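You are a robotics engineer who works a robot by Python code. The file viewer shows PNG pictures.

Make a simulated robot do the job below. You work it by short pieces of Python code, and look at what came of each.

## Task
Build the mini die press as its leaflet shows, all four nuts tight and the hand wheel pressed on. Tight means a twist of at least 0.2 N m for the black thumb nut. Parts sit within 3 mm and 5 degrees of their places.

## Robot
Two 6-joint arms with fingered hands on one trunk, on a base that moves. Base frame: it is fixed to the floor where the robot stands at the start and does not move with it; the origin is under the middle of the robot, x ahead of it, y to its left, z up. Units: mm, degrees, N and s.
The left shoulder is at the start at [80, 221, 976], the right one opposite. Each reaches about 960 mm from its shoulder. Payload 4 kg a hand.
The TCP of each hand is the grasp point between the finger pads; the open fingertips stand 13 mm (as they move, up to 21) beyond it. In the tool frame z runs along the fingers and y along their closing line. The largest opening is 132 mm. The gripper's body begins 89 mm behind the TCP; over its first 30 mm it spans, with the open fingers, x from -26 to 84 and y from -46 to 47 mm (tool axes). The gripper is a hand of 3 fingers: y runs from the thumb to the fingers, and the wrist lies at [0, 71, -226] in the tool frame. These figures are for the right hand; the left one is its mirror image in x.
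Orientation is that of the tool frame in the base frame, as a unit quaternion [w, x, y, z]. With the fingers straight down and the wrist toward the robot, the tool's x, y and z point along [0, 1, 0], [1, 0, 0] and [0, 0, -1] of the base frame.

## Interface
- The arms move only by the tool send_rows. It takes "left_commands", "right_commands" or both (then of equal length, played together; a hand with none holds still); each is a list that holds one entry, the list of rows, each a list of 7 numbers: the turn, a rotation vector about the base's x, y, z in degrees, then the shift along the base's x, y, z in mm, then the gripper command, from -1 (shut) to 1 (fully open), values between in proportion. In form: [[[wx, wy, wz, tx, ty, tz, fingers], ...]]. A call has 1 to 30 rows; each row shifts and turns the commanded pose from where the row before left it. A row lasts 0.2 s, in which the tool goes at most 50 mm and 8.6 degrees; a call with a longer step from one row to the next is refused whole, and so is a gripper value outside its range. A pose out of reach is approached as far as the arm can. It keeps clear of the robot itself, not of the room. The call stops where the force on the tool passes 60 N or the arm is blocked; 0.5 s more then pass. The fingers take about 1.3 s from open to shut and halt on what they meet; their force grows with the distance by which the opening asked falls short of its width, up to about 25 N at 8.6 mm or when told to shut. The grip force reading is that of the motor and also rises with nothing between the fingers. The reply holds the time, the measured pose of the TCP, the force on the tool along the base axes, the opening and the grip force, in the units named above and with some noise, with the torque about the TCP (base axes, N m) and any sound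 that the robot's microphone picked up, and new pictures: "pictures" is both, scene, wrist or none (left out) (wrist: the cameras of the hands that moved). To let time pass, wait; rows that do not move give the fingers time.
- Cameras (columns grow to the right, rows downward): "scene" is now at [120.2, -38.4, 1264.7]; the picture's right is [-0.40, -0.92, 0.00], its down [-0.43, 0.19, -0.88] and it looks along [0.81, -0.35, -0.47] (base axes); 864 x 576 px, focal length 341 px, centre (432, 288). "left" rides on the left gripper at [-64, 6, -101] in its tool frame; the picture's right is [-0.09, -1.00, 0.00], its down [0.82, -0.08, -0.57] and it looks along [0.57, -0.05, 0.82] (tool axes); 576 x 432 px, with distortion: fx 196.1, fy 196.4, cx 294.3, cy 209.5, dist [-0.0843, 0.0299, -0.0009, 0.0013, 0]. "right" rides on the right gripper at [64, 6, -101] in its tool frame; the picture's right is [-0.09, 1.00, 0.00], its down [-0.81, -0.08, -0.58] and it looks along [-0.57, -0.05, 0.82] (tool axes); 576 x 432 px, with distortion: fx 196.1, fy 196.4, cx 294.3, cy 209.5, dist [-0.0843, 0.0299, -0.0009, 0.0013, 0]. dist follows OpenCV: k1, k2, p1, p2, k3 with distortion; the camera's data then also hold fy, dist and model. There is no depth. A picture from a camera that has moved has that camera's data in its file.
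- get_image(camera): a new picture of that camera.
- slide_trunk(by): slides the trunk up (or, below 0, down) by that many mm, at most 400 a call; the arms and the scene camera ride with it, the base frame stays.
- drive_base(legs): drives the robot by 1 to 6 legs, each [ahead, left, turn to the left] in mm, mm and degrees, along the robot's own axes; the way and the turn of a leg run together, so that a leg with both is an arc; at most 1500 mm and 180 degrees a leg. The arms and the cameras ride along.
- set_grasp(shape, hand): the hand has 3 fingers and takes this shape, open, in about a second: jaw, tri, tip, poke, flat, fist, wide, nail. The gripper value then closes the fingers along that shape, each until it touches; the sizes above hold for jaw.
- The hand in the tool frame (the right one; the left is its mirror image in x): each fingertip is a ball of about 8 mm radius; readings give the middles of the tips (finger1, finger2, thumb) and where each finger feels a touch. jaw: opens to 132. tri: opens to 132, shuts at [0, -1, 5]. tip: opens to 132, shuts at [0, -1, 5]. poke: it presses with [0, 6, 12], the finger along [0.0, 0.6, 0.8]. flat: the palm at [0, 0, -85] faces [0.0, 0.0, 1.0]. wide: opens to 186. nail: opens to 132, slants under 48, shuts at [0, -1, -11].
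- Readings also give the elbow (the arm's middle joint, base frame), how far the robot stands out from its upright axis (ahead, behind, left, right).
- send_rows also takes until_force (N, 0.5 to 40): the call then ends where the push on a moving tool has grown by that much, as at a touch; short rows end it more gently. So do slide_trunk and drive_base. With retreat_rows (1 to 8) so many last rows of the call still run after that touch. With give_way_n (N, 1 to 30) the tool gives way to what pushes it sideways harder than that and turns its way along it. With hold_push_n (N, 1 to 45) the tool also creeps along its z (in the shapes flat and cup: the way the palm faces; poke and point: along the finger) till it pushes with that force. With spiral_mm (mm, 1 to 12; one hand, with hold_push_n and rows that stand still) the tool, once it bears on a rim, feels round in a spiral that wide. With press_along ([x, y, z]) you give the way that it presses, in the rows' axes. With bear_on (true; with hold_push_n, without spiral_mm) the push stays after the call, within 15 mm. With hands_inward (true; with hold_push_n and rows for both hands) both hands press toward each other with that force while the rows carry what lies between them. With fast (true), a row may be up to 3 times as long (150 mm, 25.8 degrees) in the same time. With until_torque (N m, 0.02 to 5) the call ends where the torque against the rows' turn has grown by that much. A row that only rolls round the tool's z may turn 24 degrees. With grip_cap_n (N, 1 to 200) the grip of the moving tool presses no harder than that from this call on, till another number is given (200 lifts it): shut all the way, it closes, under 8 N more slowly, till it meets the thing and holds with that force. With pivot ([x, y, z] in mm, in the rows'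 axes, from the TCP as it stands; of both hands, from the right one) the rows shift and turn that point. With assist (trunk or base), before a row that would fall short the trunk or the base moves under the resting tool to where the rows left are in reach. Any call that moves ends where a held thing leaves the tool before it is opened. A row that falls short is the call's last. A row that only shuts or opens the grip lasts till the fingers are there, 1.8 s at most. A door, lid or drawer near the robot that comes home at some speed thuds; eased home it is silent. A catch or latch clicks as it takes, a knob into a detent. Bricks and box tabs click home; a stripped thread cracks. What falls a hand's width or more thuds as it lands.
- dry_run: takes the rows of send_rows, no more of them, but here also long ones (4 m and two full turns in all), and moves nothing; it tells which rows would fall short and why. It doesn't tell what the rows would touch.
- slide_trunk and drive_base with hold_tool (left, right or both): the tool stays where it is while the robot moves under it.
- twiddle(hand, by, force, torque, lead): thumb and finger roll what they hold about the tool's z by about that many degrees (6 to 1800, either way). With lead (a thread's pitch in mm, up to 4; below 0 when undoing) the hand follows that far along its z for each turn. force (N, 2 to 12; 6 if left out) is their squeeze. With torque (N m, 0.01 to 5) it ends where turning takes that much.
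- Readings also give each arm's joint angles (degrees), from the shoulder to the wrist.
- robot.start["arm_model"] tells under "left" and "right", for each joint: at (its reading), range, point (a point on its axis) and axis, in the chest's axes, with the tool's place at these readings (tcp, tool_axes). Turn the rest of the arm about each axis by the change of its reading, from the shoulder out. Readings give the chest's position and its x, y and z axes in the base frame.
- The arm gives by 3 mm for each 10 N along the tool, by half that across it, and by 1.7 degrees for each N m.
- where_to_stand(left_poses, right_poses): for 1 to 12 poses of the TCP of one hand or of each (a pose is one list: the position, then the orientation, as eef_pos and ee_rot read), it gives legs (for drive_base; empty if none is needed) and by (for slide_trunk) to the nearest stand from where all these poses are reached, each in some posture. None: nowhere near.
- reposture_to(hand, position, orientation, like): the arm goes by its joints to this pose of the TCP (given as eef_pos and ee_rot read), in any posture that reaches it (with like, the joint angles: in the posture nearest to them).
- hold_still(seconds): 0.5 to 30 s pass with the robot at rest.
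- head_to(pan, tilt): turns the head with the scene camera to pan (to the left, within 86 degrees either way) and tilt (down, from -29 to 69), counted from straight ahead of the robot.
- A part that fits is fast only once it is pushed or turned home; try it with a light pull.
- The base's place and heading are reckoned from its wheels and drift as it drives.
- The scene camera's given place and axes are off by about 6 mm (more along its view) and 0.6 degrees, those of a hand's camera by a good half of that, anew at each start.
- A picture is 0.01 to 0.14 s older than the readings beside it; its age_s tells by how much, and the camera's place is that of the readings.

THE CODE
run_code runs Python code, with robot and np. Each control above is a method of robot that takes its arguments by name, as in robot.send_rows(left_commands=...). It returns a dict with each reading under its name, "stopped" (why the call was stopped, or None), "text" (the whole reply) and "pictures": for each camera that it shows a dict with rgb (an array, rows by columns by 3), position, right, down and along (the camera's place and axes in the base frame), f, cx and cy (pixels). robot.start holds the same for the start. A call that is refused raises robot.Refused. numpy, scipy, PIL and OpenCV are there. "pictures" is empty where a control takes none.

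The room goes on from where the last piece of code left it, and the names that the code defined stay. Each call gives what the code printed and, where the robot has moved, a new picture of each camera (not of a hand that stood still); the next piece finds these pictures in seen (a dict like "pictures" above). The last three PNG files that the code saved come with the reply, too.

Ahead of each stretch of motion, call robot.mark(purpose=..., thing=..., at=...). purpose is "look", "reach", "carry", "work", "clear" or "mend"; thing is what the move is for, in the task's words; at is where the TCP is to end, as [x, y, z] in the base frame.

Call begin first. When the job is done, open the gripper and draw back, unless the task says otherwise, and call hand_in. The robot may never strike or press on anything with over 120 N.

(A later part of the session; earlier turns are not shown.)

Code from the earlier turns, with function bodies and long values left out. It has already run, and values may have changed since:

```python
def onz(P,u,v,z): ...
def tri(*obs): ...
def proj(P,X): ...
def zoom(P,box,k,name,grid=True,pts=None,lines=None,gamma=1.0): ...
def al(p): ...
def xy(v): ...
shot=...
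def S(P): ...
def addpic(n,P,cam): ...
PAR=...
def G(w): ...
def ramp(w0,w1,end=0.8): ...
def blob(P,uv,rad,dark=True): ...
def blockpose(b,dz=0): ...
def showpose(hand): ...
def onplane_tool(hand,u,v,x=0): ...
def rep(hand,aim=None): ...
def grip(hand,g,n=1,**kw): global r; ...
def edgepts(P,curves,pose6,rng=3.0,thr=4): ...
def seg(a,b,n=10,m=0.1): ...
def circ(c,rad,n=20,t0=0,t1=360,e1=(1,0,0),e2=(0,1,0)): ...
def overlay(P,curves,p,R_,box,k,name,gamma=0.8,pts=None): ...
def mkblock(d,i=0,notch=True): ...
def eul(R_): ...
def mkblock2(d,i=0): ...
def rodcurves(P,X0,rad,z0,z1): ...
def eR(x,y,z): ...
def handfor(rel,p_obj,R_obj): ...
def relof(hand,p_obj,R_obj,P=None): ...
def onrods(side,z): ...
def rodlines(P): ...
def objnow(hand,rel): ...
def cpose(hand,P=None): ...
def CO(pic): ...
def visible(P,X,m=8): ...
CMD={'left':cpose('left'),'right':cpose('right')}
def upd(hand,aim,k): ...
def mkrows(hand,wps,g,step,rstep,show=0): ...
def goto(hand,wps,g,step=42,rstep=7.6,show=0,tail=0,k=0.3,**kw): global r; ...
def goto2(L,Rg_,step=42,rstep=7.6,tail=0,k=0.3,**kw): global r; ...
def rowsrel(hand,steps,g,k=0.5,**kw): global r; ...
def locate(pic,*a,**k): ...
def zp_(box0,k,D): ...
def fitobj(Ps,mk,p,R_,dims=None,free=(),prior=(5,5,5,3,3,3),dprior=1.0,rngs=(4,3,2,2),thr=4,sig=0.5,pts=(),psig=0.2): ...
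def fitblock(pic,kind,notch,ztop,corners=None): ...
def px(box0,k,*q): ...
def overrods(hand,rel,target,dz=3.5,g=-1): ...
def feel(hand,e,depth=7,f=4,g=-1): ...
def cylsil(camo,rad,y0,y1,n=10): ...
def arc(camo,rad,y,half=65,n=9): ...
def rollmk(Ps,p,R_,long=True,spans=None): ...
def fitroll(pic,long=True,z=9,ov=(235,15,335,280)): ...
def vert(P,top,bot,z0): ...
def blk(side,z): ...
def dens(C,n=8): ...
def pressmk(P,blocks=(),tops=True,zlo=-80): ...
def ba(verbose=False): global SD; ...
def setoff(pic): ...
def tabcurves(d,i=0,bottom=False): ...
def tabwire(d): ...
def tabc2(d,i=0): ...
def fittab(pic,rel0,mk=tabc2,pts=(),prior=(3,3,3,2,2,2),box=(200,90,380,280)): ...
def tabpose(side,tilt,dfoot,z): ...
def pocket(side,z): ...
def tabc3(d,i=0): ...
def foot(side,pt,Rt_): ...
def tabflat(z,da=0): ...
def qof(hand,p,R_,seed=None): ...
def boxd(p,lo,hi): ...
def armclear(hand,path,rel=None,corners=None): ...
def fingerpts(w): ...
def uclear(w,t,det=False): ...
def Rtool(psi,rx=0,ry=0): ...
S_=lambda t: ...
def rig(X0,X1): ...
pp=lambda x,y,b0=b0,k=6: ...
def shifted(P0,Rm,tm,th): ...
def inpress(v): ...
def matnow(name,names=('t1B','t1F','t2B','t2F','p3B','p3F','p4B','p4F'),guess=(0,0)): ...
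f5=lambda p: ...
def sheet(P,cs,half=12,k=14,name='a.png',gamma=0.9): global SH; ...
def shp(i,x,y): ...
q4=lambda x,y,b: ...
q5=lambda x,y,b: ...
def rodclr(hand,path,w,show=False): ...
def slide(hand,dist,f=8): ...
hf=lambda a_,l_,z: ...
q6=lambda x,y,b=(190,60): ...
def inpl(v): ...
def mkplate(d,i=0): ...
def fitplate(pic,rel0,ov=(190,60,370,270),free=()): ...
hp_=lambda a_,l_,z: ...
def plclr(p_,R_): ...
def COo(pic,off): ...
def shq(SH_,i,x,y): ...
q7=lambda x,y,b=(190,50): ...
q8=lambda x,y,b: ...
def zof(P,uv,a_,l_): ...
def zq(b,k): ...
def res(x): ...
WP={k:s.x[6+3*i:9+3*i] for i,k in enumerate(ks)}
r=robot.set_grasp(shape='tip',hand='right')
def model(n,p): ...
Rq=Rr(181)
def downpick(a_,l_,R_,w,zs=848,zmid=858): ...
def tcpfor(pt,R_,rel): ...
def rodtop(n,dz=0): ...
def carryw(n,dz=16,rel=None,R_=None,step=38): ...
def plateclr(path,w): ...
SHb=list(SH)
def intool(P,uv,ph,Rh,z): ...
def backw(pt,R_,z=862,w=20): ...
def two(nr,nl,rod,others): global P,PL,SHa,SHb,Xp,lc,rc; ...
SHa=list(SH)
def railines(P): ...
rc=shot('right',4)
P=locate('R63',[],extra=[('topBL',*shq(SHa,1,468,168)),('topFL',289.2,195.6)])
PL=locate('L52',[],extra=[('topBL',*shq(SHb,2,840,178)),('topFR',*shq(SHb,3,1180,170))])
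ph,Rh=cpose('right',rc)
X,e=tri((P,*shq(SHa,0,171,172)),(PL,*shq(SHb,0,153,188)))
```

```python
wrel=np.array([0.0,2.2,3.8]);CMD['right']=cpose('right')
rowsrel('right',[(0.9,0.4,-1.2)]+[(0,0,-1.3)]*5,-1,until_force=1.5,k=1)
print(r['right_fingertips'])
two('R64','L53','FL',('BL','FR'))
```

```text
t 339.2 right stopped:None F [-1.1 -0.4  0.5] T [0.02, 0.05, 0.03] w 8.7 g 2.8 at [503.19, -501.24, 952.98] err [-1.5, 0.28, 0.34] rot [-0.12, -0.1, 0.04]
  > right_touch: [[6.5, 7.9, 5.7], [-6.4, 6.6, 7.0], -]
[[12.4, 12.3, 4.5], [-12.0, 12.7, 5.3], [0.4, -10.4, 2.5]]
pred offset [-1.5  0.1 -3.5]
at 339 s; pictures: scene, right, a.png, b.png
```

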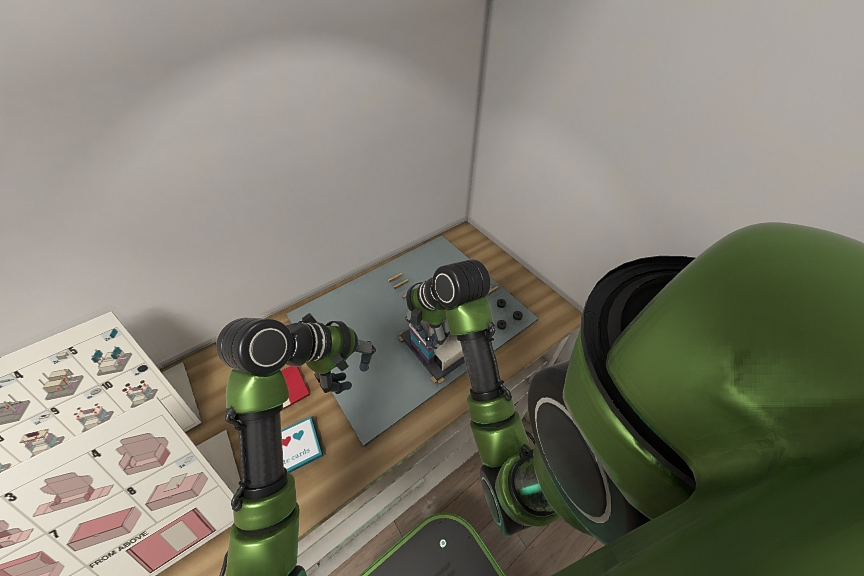

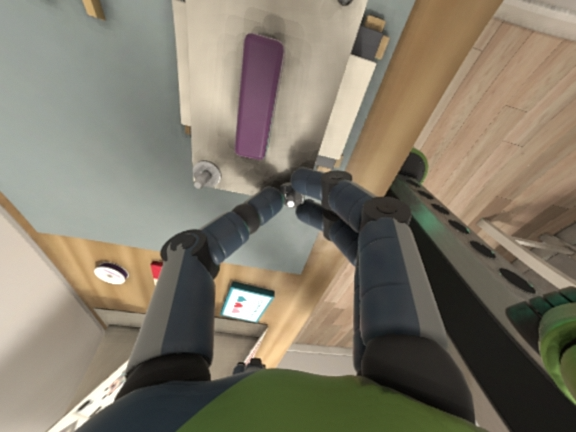

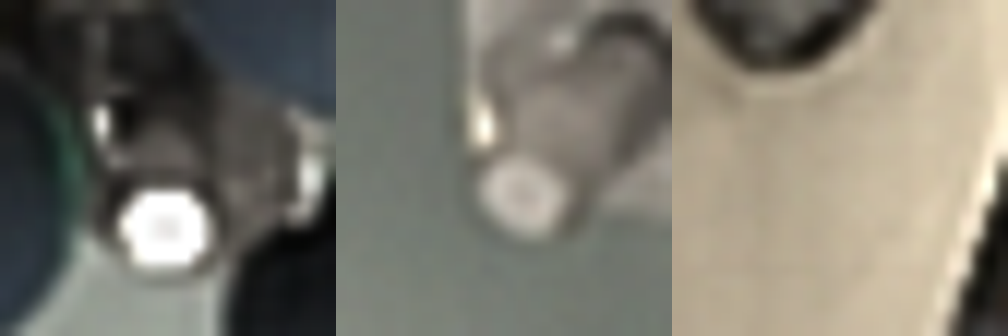

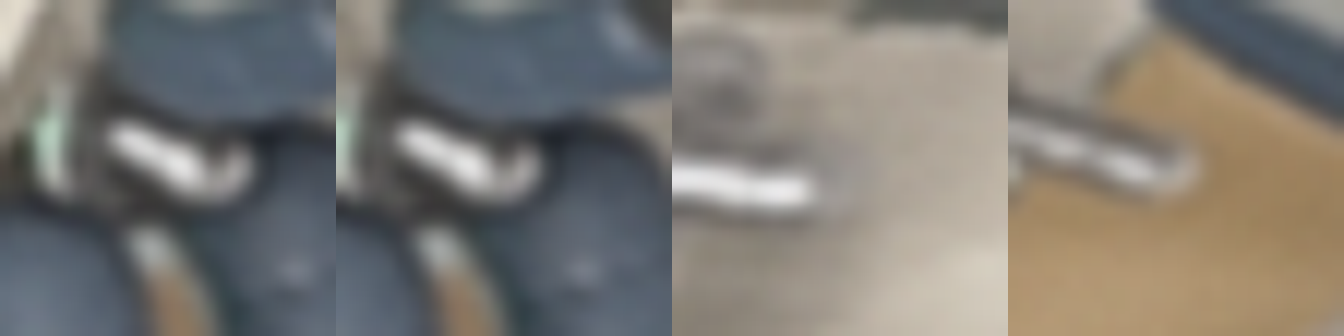

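```python
robot.mark(purpose='clear',thing='washer',at=xy(al(cpose('right')[0])+[0,0,14]).tolist())
rowsrel('right',[(0,0,0),(0,0,1),(0,0,2)],[G(18),G(22),G(22)],k=1)
rc=shot('right',4);addpic('R65',rc,'right');P=CO('R65');lc=shot('left',4)
zoom(S(rc),(255,155,325,225),12,'a.png')
zoom(S(lc),(430,140,500,210),12,'b.png')
```

```text
t 340.6 right stopped:None F [-0.2  0.3  0.9] T [0.03, 0.02, 0.0] w 22.2 g 0.0 at [502.48, -500.56, 955.07] err [-0.71, 0.68, -0.91] rot [0.16, 0.04, -0.08]
at 341 s; pictures: scene, right, a.png, b.png
```

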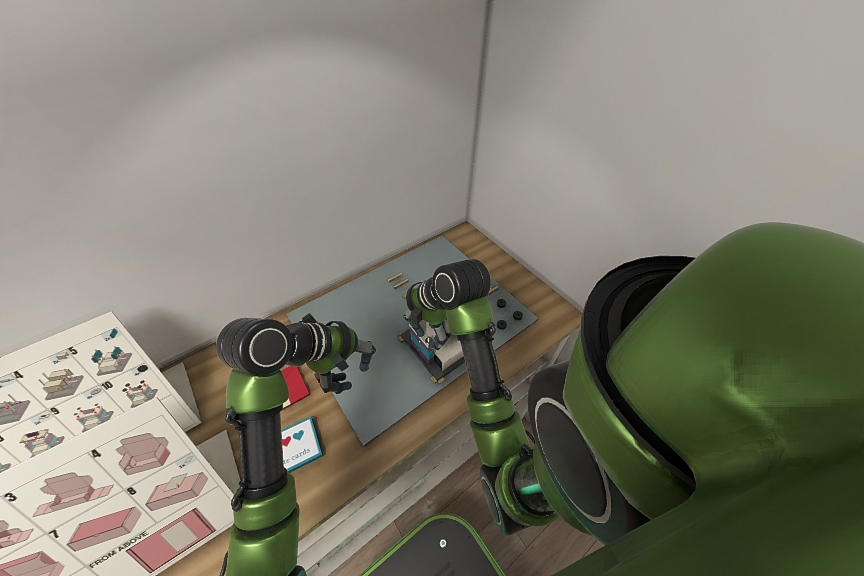

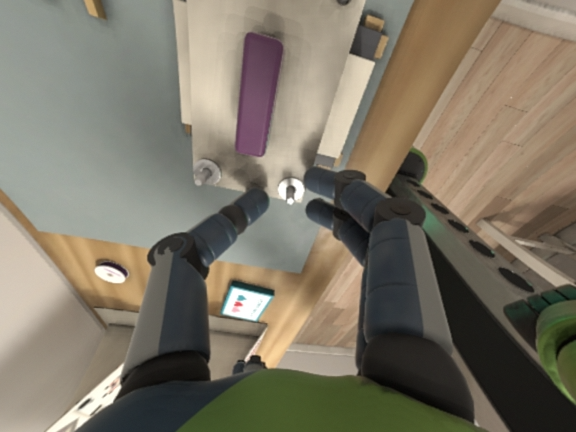

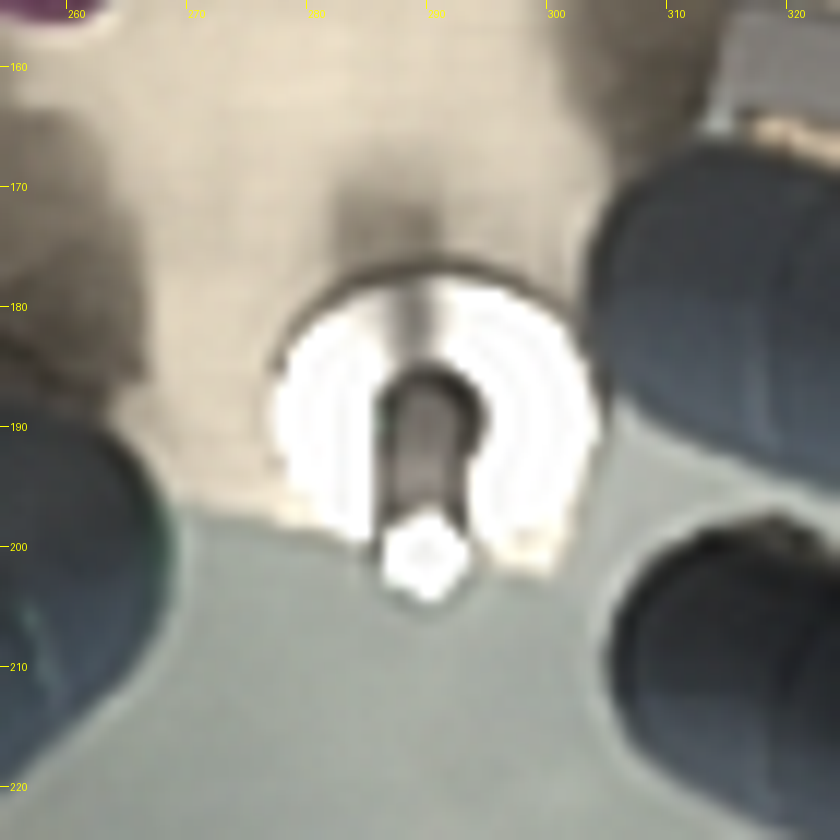

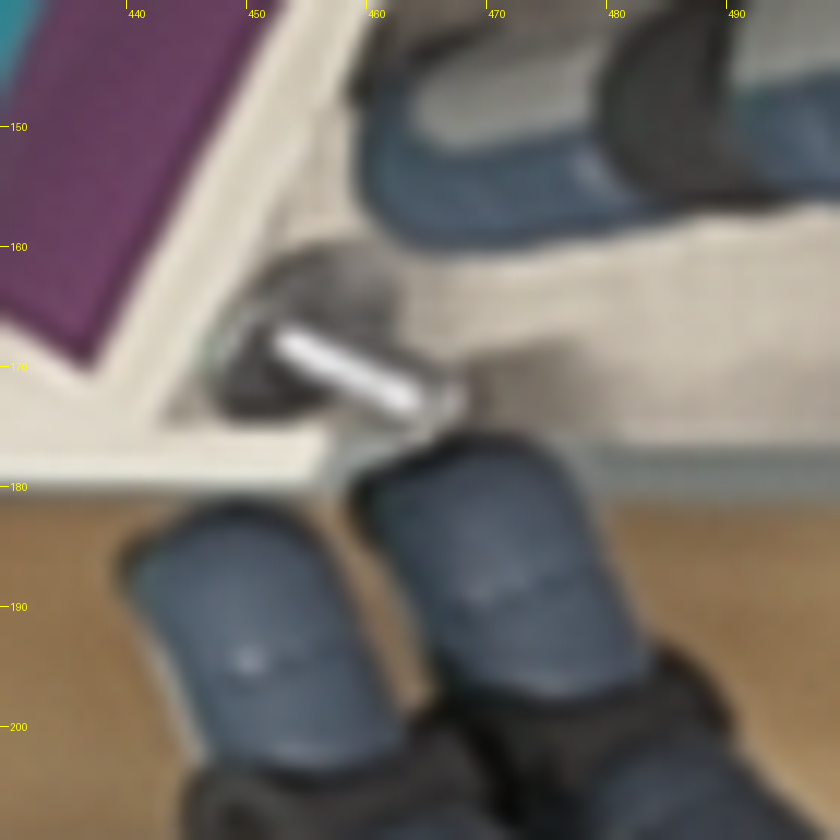

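```python
w2=WP['w2'].copy()
wps=backw([w2[0]+1.5,w2[1]],Rq,z=884,w=22)
robot.mark(purpose='reach',thing='washer',at=xy([w2[0]+1.5,w2[1],835]).tolist())
goto('right',wps,G(22),step=40,k=0.6)
r=robot.set_grasp(shape='nail',hand='right');rep('right');print(r['right_fingertips'])
goto('right',[(xy([w2[0]+1.5,w2[1],852]),Rq)],ramp(132,28,0.8),step=6,k=0.6)
print(r['right_fingertips'])
rc=shot('right',4);addpic('R66',rc,'right');P=CO('R66');ph,Rh=cpose('right',rc)
zoom(S(rc),(180,120,400,290),5,'a.png',pts=[proj(P,xy(model(n,PAR)))[0] for n in('w2','n1','n3')]+[proj(P,ph+Rh@np.array(t_))[0] for t_ in r['right_fingertips']],gamma=0.8)
```

```text
rod clearance [9, 16, 26, 38, 27, 23, 17, 20, 31, 37, 42, 46, 49, 47, 42]
press clearance [15, 20, 17, 17, 17, 17, 24, 34, 38, 36, 32, 34, 37, 30, 28]
rows 8 min margin 10 max joint step 7
t 342.6 right stopped:None F [0.4 0.4 0. ] T [0.02, -0.02, -0.02] w 22.2 g 0.0 at [491.28, -668.4, 881.8] err [1.17, -1.23, -2.2] rot [0.09, 0.02, 0.51]
t 343.5 right stopped:None F [-0.   0.4  0.3] T [0.0, 0.0, 0.03] w 132.1 g 0.0 at [491.13, -667.94, 882.21]
[[12.2, 71.1, 6.1], [-11.5, 72.0, 6.1], [0.4, -74.1, 4.7]]
rows 7 min margin 29 max joint step 1
t 345.5 right stopped:None F [ 0.1 -0.6  0.6] T [0.0, 0.0, 0.02] w 34.4 g 0.0 at [489.67, -667.05, 852.97] err [-0.43, 0.12, 0.97] rot [0.07, 0.08, -0.05]
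[[11.4, 25.6, -10.8], [-12.0, 25.6, -10.7], [-0.3, -24.9, -11.6]]
at 346 s; pictures: scene, right, a.png
```

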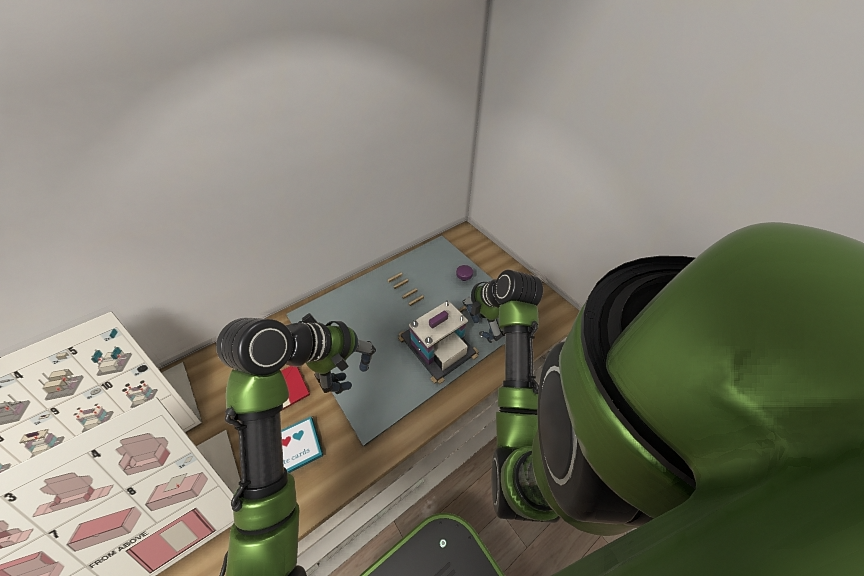

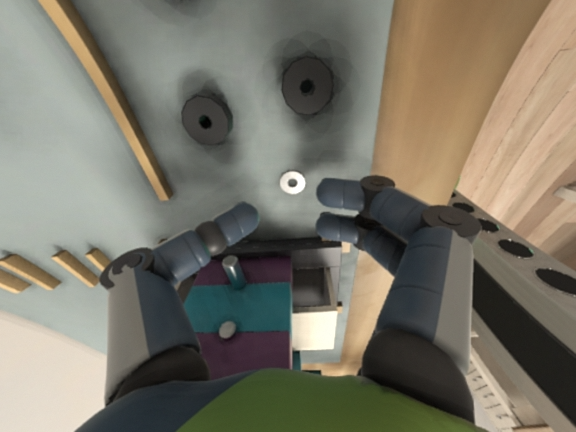

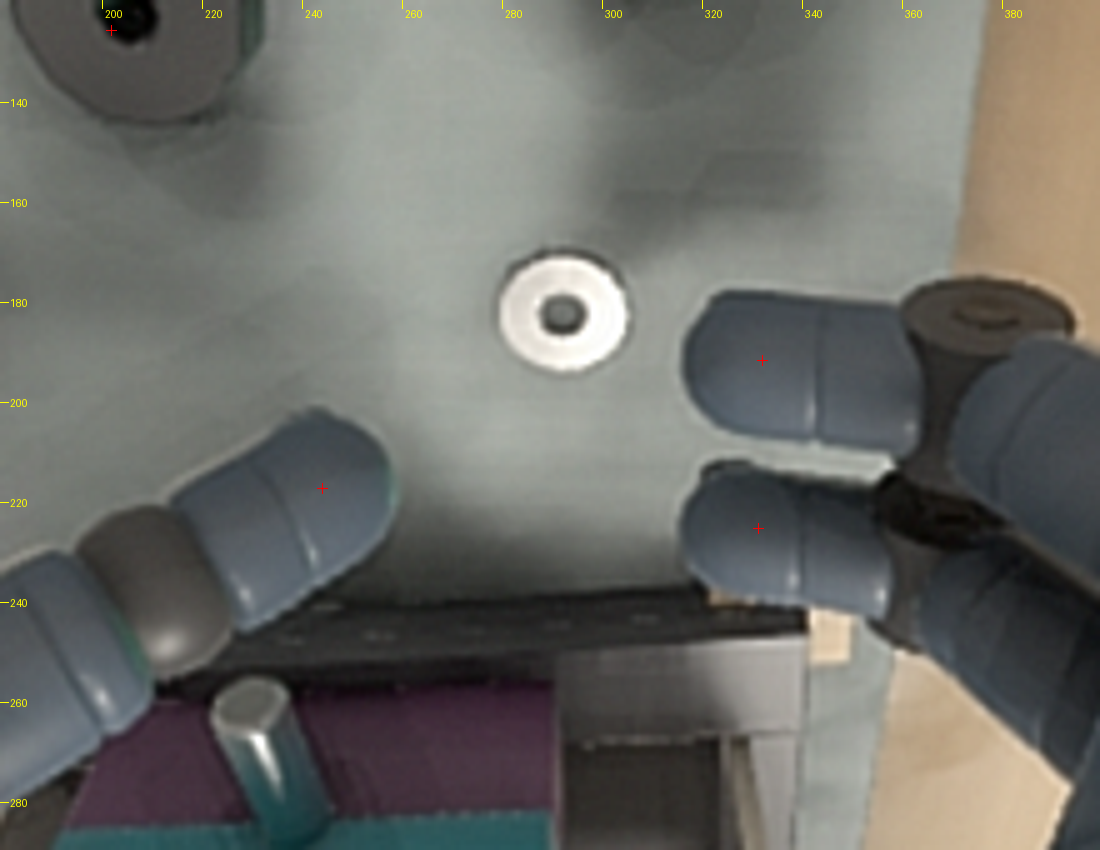

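```python
z_=zq((180,120),5)
P=locate('R66',[],extra=[('w2',*z_(563,313)),('n1',*z_(128,12)),('n3',306.5,86.5)])
p_=al(cpose('right')[0]);print(p_,al(onz(P,*z_(563,313),831.6)))
goto('right',[(xy([w2[0]+0.8,w2[1],836]),Rq)],G(28),step=6,k=0.8)
rc=shot('right',4);addpic('R67',rc,'right');P=CO('R67');ph,Rh=cpose('right',rc)
zoom(S(rc),(220,160,360,260),7,'a.png',pts=[proj(P,xy(model(n,PAR)))[0] for n in('w2',)]+[proj(P,ph+Rh@np.array(t_))[0] for t_ in r['right_fingertips']],gamma=0.8)
print(r['right_fingertips'])
```

```text
locate R66 d [1.73, 1.27, 2.14] OFF [0.95, 0.46, 2.43] res [-165.3, -57.4, 0.6, 0.0, 0.0, 2.8]
[ 491.4 -665.8  855.1] [ 488.3 -667.2  831.6]
rows 5 min margin 30 max joint step 1
t 347.0 right stopped:None F [-0.1  0.1  0. ] T [-0.01, 0.01, 0.01] w 27.8 g 0.0 at [488.09, -667.21, 836.58] err [-1.31, -0.03, 0.58] rot [0.04, -0.03, -0.04]
[[11.3, 21.1, -11.4], [-12.1, 21.8, -11.1], [-0.2, -22.6, -12.7]]
at 347 s; pictures: scene, right, a.png
```

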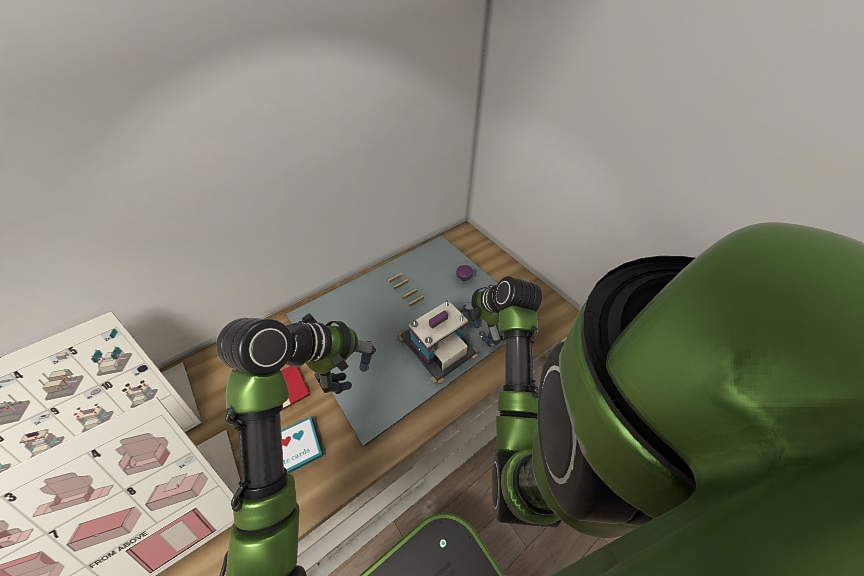

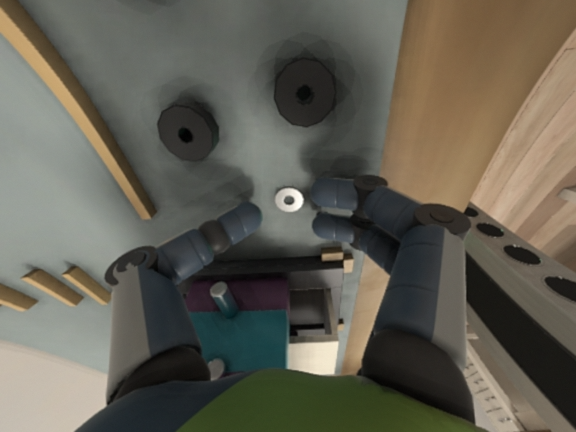

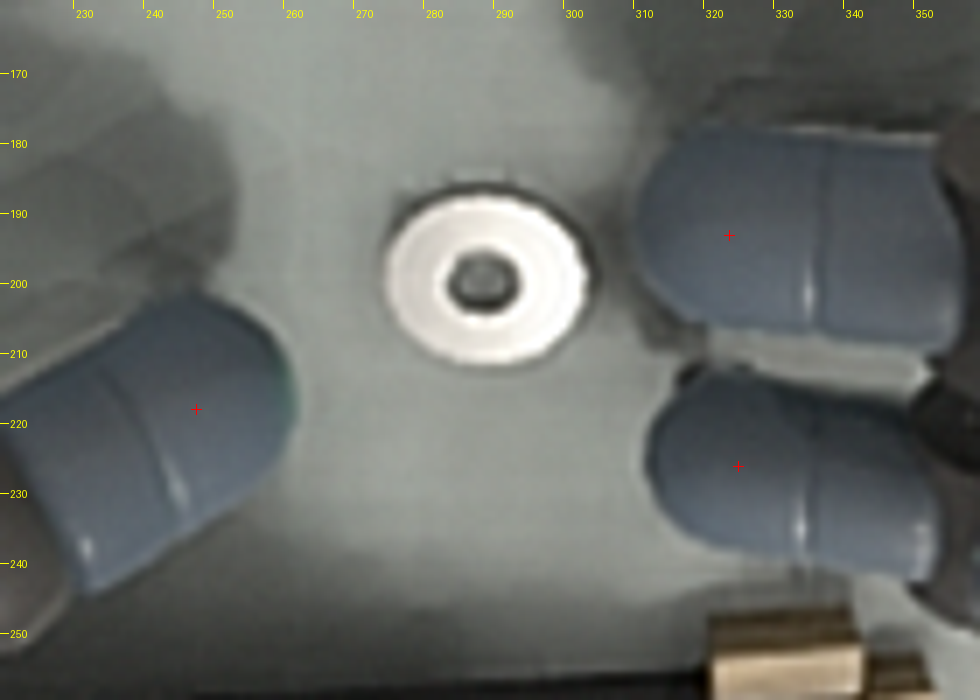

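```python
sheet(rc,[proj(P,xy(model(n,PAR)))[0] for n in('n1','n3')],half=36,k=7,name='a.png',gamma=0.6);SHa=list(SH)
ph,Rh=cpose('right',rc);X=onz(P,*zq((220,160),7)(484,281),831.6);print(al(X),Rh.T@(X-ph))
```

```text
[ 487.4 -665.9  831.6] [-1.3  0.7  5. ]
at 347 s; pictures: a.png
```

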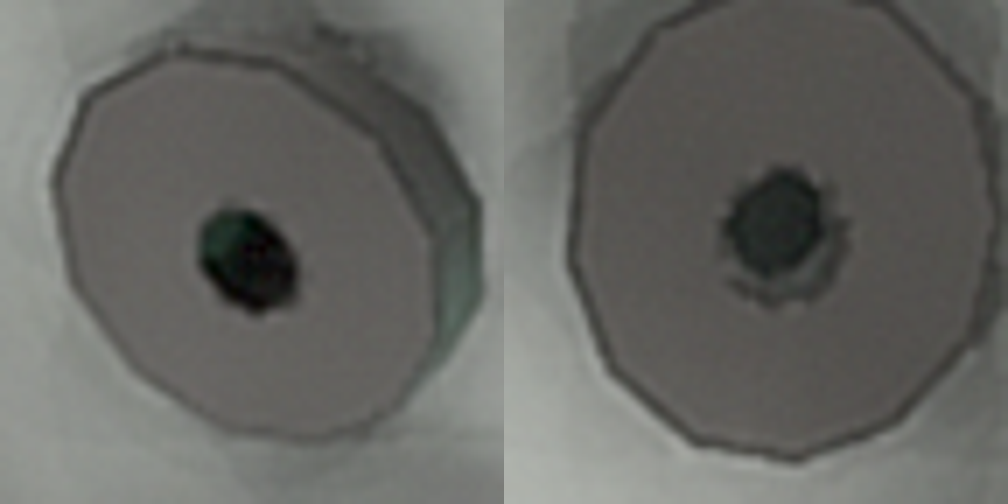

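```python
P=locate('R67',[],extra=[('n1',*shq(SHa,0,248,260)),('n3',*shq(SHa,1,783,237))],zprior=2)
ph,Rh=cpose('right',rc);X=onz(P,*zq((220,160),7)(484,281),831.6);print(al(ph),al(X),Rh.T@(X-ph))
print([ (k,round(v,1)) for k,v in PAR.items() if k[0] in 'wn'])
```

```text
locate R67 d [1.16, 0.78, -2.64] OFF [2.11, 1.25, -0.21] res [-0.1, -1.0, 0.0, 0.5]
[ 489.2 -666.4  833.9] [ 488.3 -666.8  831.6] [0.3 0.9 2.3]
[('n1_a', 531.7), ('n1_l', -714.2), ('n2_a', 530.0), ('n2_l', -776.3), ('n3_a', 476.3), ('n3_l', -724.8), ('n4_a', 471.7), ('n4_l', -783.3), ('w1_a', 584.7), ('w1_l', -680.0), ('w1_z', 839.4), ('w2_a', 580.8), ('w2_l', -716.9), ('w2_z', 839.3), ('w3_a', 584.7), ('w3_l', -761.4), ('w3_z', 839.2), ('w4_a', 596.5), ('w4_l', -800.7), ('w4_z', 831.8), ('n1_z', 843.7), ('n2_z', 843.2), ('n4_z', 842.4), ('n3_z', 843.7)]
at 347 s; pictures: none, as the robot has not moved
```

```python
CMD['right']=cpose('right')
rowsrel('right',[(0,0,0)]*5,G(28),hold_push_n=3);print(r['right_fingertips'])
rowsrel('right',[(0,0,0)]*6,-1,hold_push_n=3,grip_cap_n=5);print(r['right_fingertips'])
rc=shot('right',4);addpic('R68',rc,'right');P=CO('R68');ph,Rh=cpose('right',rc)
zoom(S(rc),(245,165,335,250),10,'a.png',pts=[proj(P,ph+Rh@np.array(t_))[0] for t_ in r['right_fingertips']],gamma=0.7)
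```

```text
t 348.3 right stopped:None F [0.  0.3 0.1] T [-0.02, 0.02, -0.04] w 27.8 g 0.0 at [489.4, -666.78, 827.86] err [0.16, -0.35, -6.08] rot [0.02, 0.03, -0.03]
[[11.3, 21.1, -11.4], [-12.1, 21.8, -11.1], [-0.2, -22.6, -12.7]]
t 350.4 right stopped:None F [-0.7  0.2  2.2] T [0.01, 0.02, 0.02] w 0.0 g 3.2 at [489.93, -666.95, 826.66] err [0.53, -0.17, -1.2] rot [-0.09, 0.02, 0.05]
  > right_touch: [-, -, [0.7, -1.2, -10.7]]
[[12.7, 4.9, -11.6], [-12.2, 5.2, -12.0], [-1.2, -4.6, -12.6]]
at 350 s; pictures: scene, right, a.png
```

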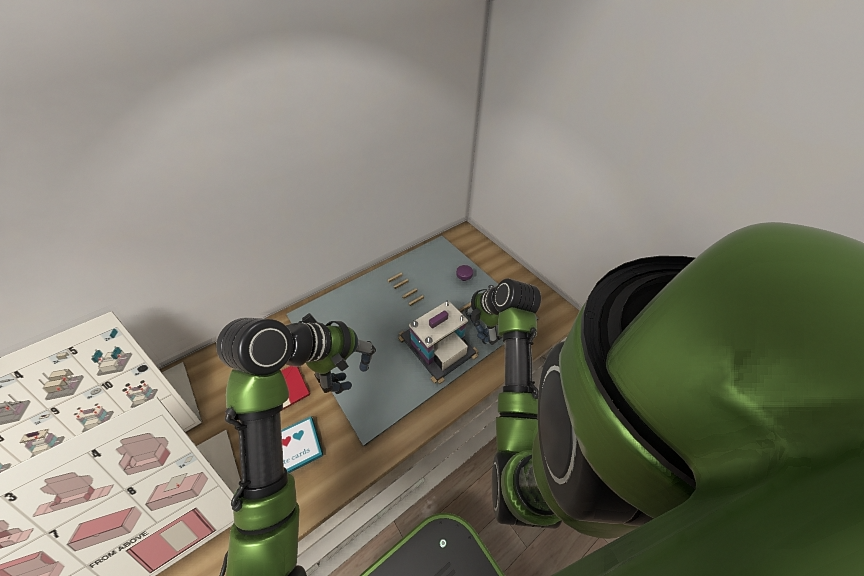

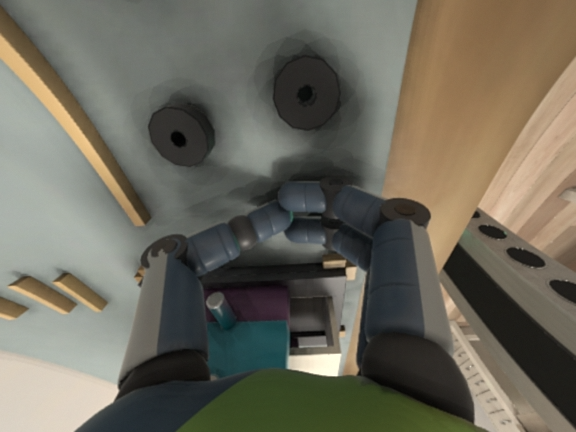

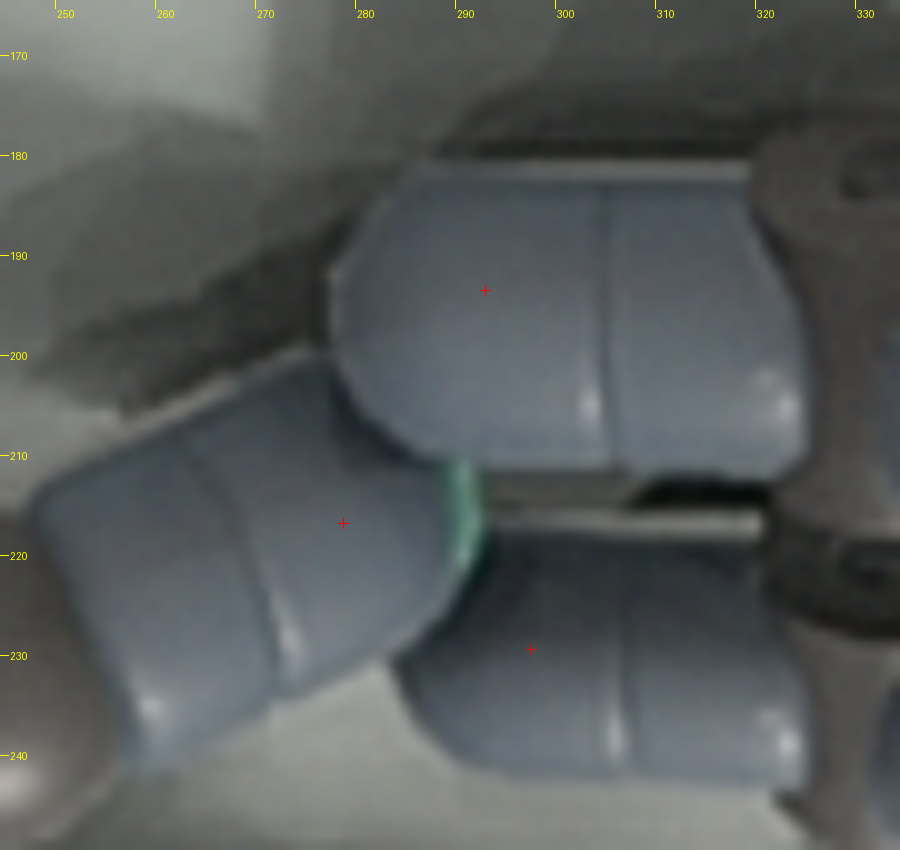

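```python
robot.mark(purpose='mend',thing='washer',at=xy([489.4,-666.8,825]).tolist())
CMD['right']=cpose('right')
rowsrel('right',[(0,0,3.5),(0,0,0),(-0.3,0,0),(0,0,0)],[-1,G(14),G(28),G(28)],k=1)
rc=shot('right',4);addpic('R69',rc,'right');P=CO('R69');ph,Rh=cpose('right',rc)
zoom(S(rc),(245,165,335,250),10,'a.png',pts=[proj(P,ph+Rh@np.array(t_))[0] for t_ in r['right_fingertips']]+[proj(P,xy([488.3,-666.8,831.6]))[0]],gamma=0.7)
```

```text
t 352.3 right stopped:None F [-0.1  1.  -0.4] T [-0.01, 0.0, -0.01] w 27.6 g 0.1 at [490.21, -666.49, 827.78] err [0.58, 0.46, -2.38] rot [0.11, -0.03, -0.11]
at 352 s; pictures: scene, right, a.png
```

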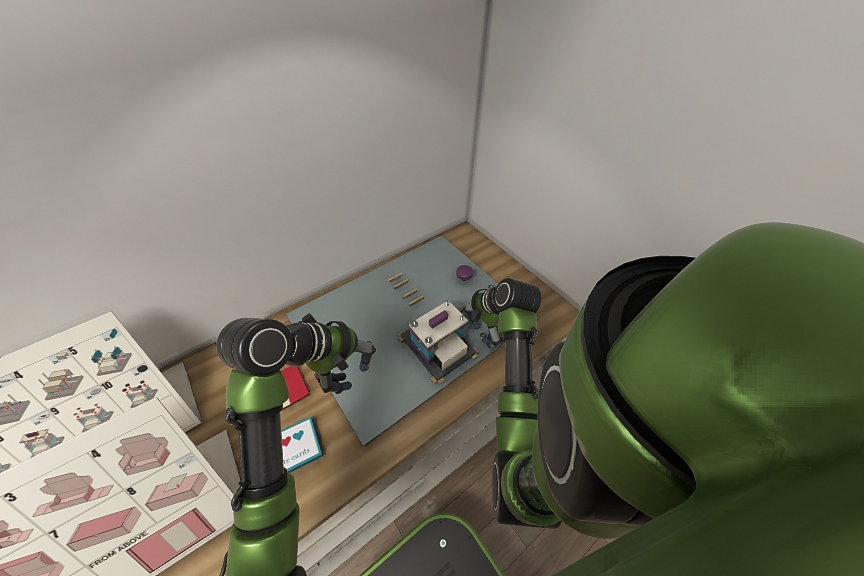

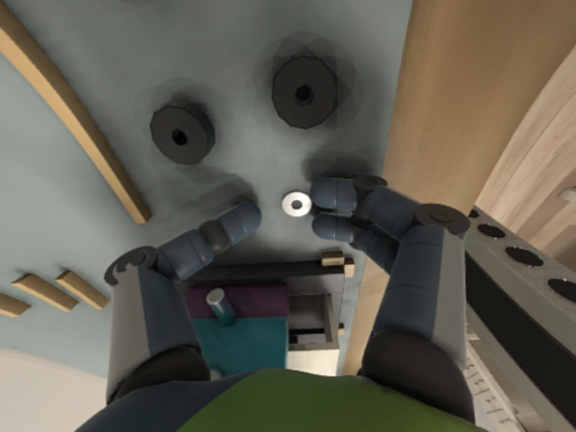

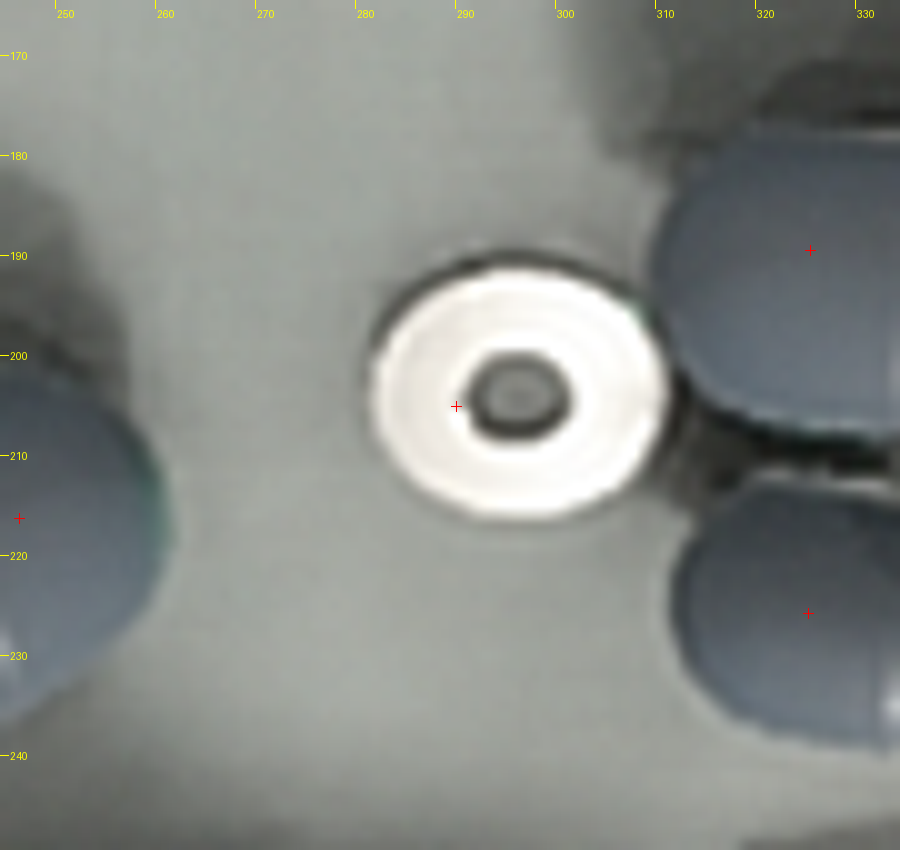

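```python
X=onz(P,*zq((245,165),10)(519,393),831.6);print(al(X),Rh.T@(X-ph))
CMD['right']=cpose('right')
rowsrel('right',[(-3.5,0,0)]+[(0,0,-1.2)]*6,G(28),until_force=3,k=1);print(r['right_fingertips'])
rowsrel('right',[(0,0,0)]*4,G(28),hold_push_n=3);print(r['right_fingertips'])
rc=shot('right',4);addpic('R70',rc,'right');P=CO('R70');ph,Rh=cpose('right',rc)
zoom(S(rc),(245,165,335,250),10,'a.png',pts=[proj(P,ph+Rh@np.array(t_))[0] for t_ in r['right_fingertips']]+[proj(P,X)[0]],gamma=0.7)
```

```text
[ 484.5 -667.4  831.6] [ 0.8  5.7 -3.8]
t 353.9 right stopped:stopped in row 5 (right hand): the force on the tool changed by as much as was asked; the commanded pose now lies on the row's line, as far along as the tool got F [0.1 0.6 0.7] T [-0.01, 0.0, 0.02] w 27.5 g 0.1 at [486.5, -666.56, 827.62] err [-0.21, -0.07, 7.04] rot [0.03, -0.05, 0.11]
  > right_touch: [-, -, [0.1, -21.9, -1.8]]
  > stopped in row 5 (right hand): the force on the tool changed by as much as was asked; the commanded pose now lies on the row's line, as far along as the tool got
[[12.9, 22.2, -10.6], [-11.9, 22.0, -11.0], [0.5, -23.2, -12.0]]
t 354.9 right stopped:None F [0.6 0.6 2.3] T [-0.0, -0.09, -0.01] w 27.5 g 0.1 at [486.46, -666.66, 827.8] err [-0.04, -0.1, 0.18] rot [-0.02, -0.05, 0.01]
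  > right_touch: [-, -, [-0.7, -21.9, -0.5]]
[[12.9, 22.2, -10.6], [-11.9, 22.0, -11.0], [0.5, -23.2, -12.0]]
at 355 s; pictures: scene, right, a.png
```

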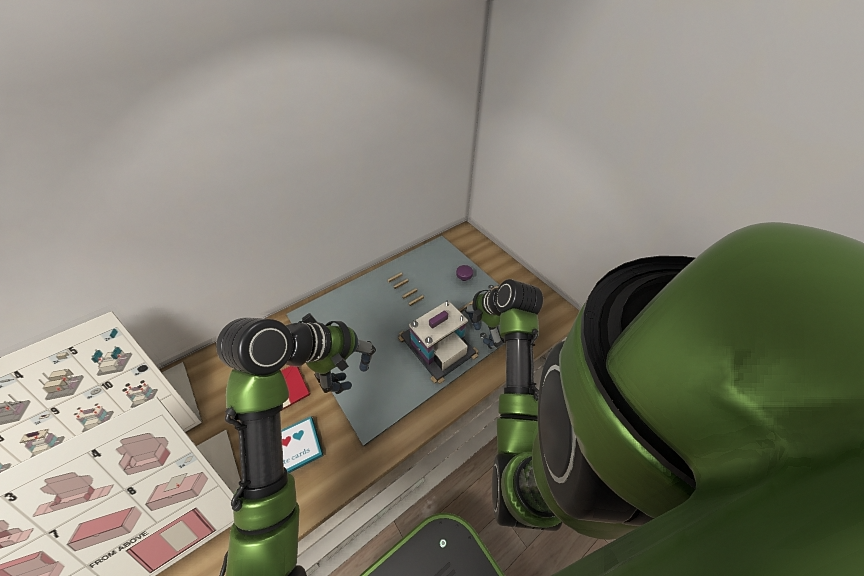

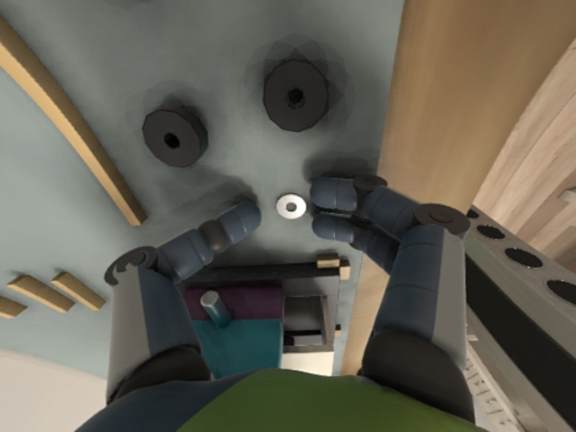

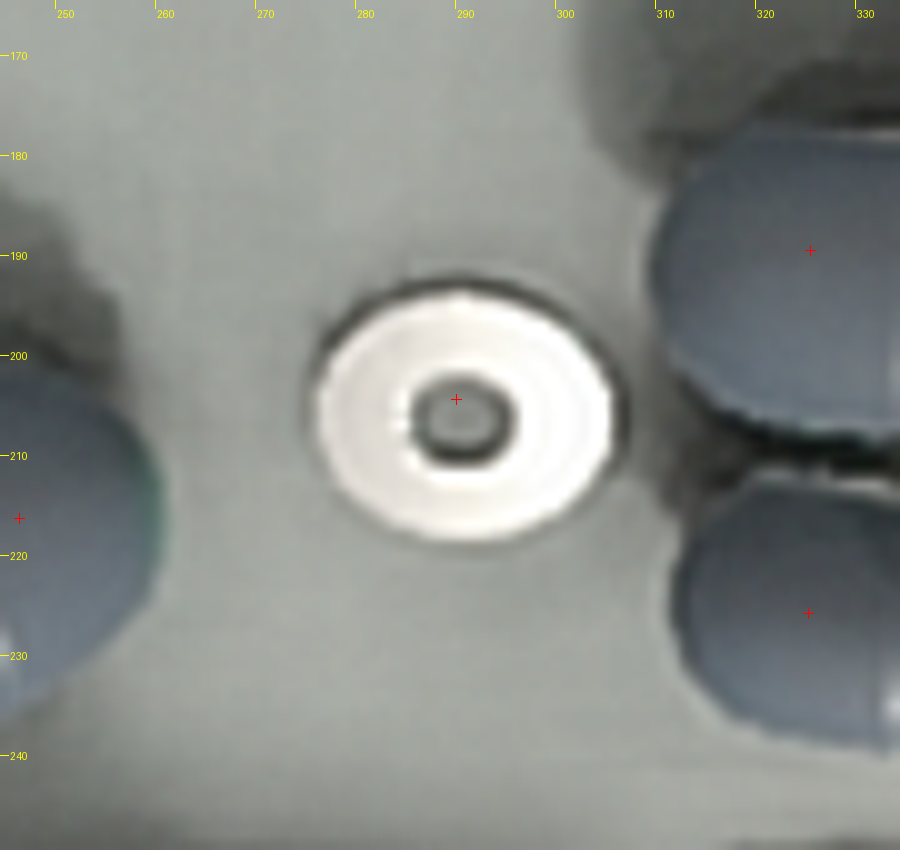

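```python
rowsrel('right',[(0,-1,0,0,0,0)]*2+[(0,0,0)]*4,G(28),hold_push_n=4);print(r['right_fingertips'],eul(cpose('right')[1]))
```

```text
t 356.4 right stopped:None F [-0.2  0.8  5. ] T [-0.01, -0.05, 0.03] w 27.4 g 0.1 at [487.2, -667.1, 826.26] err [0.74, -0.43, -1.54] rot [-0.17, -0.03, 0.0]
  > right_touch: [[10.0, 20.4, -3.1], [-13.6, 21.0, -2.8], [-0.8, -23.0, -1.3]]
[[12.9, 22.2, -10.6], [-11.9, 22.0, -11.0], [0.5, -23.2, -12.0]] [-177.87, -0.13, -89.01]
at 356 s; pictures: scene
```

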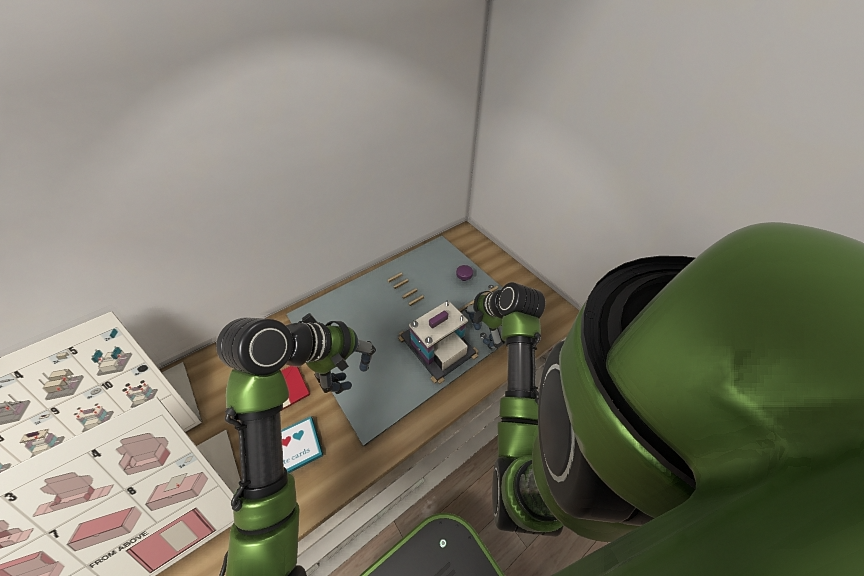

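```python
rowsrel('right',[(0,-0.8,0,0,0,0)]*3+[(0,0,0)]*3,[G(22),G(16)]+[G(12)]*4,hold_push_n=4);print(r['right_fingertips'],eul(cpose('right')[1]))
rc=shot('right',4);addpic('R71',rc,'right');P=CO('R71');ph,Rh=cpose('right',rc)
zoom(S(rc),(245,165,335,250),10,'a.png',pts=[proj(P,ph+Rh@np.array(t_))[0] for t_ in r['right_fingertips']],gamma=0.7)
```

```text
t 357.5 right stopped:stopped in row 4 (right hand): the held thing left the tool; the commanded pose is now the measured one F [0.4 0.7 1.2] T [-0.02, 0.03, -0.01] w 21.2 g 4.8 at [485.87, -667.52, 826.85] err [-1.33, -0.42, 0.6] rot [-0.26, 1.3, -0.03]
  > stopped in row 4 (right hand): the held thing left the tool; the commanded pose is now the measured one
[[11.8, 17.5, -12.1], [-12.0, 18.2, -12.1], [0.6, -17.0, -13.3]] [-176.74, -0.41, -89.03]
at 358 s; pictures: scene, right, a.png
```

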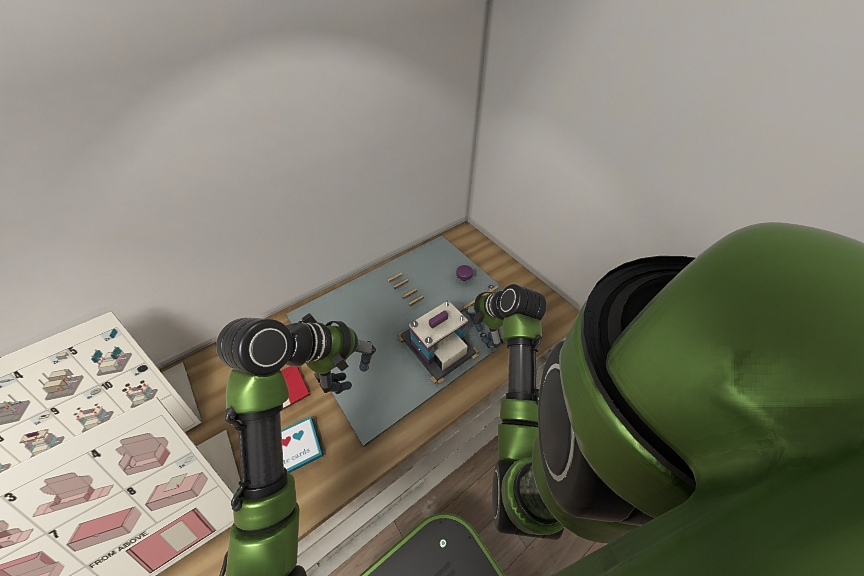

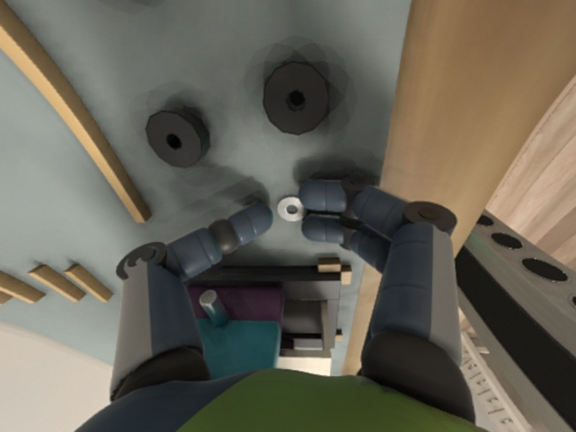

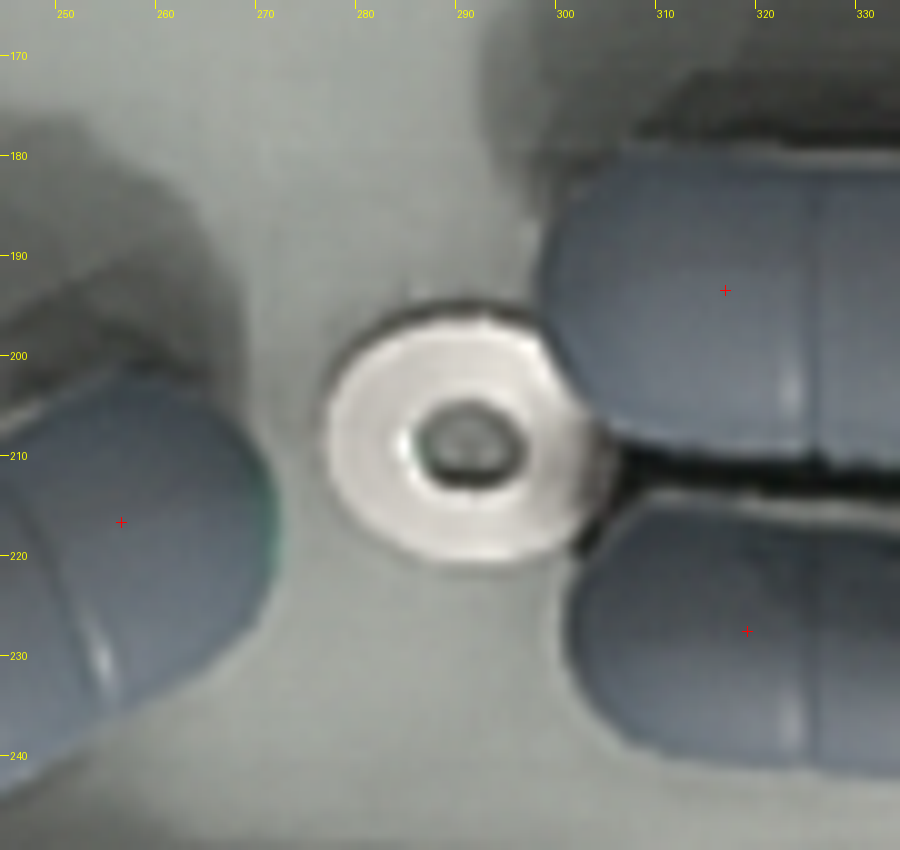

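```python
CMD['right']=cpose('right')
rowsrel('right',[(0,-0.5,0,0,0,0)]+[(0,0,0)]*3,G(21),hold_push_n=3.5);print(r['right_fingertips'],eul(cpose('right')[1]))
rowsrel('right',[(0,0,0)]*6,-1,hold_push_n=3,grip_cap_n=5);print(r['right_fingertips'])
rc=shot('right',4);addpic('R72',rc,'right');P=CO('R72');ph,Rh=cpose('right',rc)
zoom(S(rc),(245,165,335,250),10,'a.png',pts=[proj(P,ph+Rh@np.array(t_))[0] for t_ in r['right_fingertips']],gamma=0.7)
```

```text
t 359.2 right stopped:None F [ 0.9 -0.4  4.1] T [0.0, 0.12, 0.0] w 22.1 g 0.1 at [488.46, -667.88, 826.69] err [2.54, -0.35, -0.16] rot [-0.21, 0.17, 0.06]
  > right_touch: [[11.5, 18.7, -3.9], [-12.4, 18.9, -4.0], -]
[[12.0, 17.5, -10.8], [-12.0, 18.2, -12.1], [0.2, -20.4, -12.7]] [-176.42, -0.62, -88.97]
t 360.7 right stopped:None F [-0.3  0.   2. ] T [-0.0, -0.03, 0.01] w 4.6 g 4.7 at [488.16, -667.47, 826.84] err [-0.3, 0.4, 0.15] rot [0.05, 0.0, -0.01]
  > right_touch: [[7.8, 7.5, -3.3], [-8.4, 5.8, -3.4], [0.9, -7.8, -3.3]]
[[12.0, 10.1, -11.1], [-11.8, 10.1, -11.2], [-0.5, -11.2, -12.0]]
at 361 s; pictures: scene, right, a.png
```

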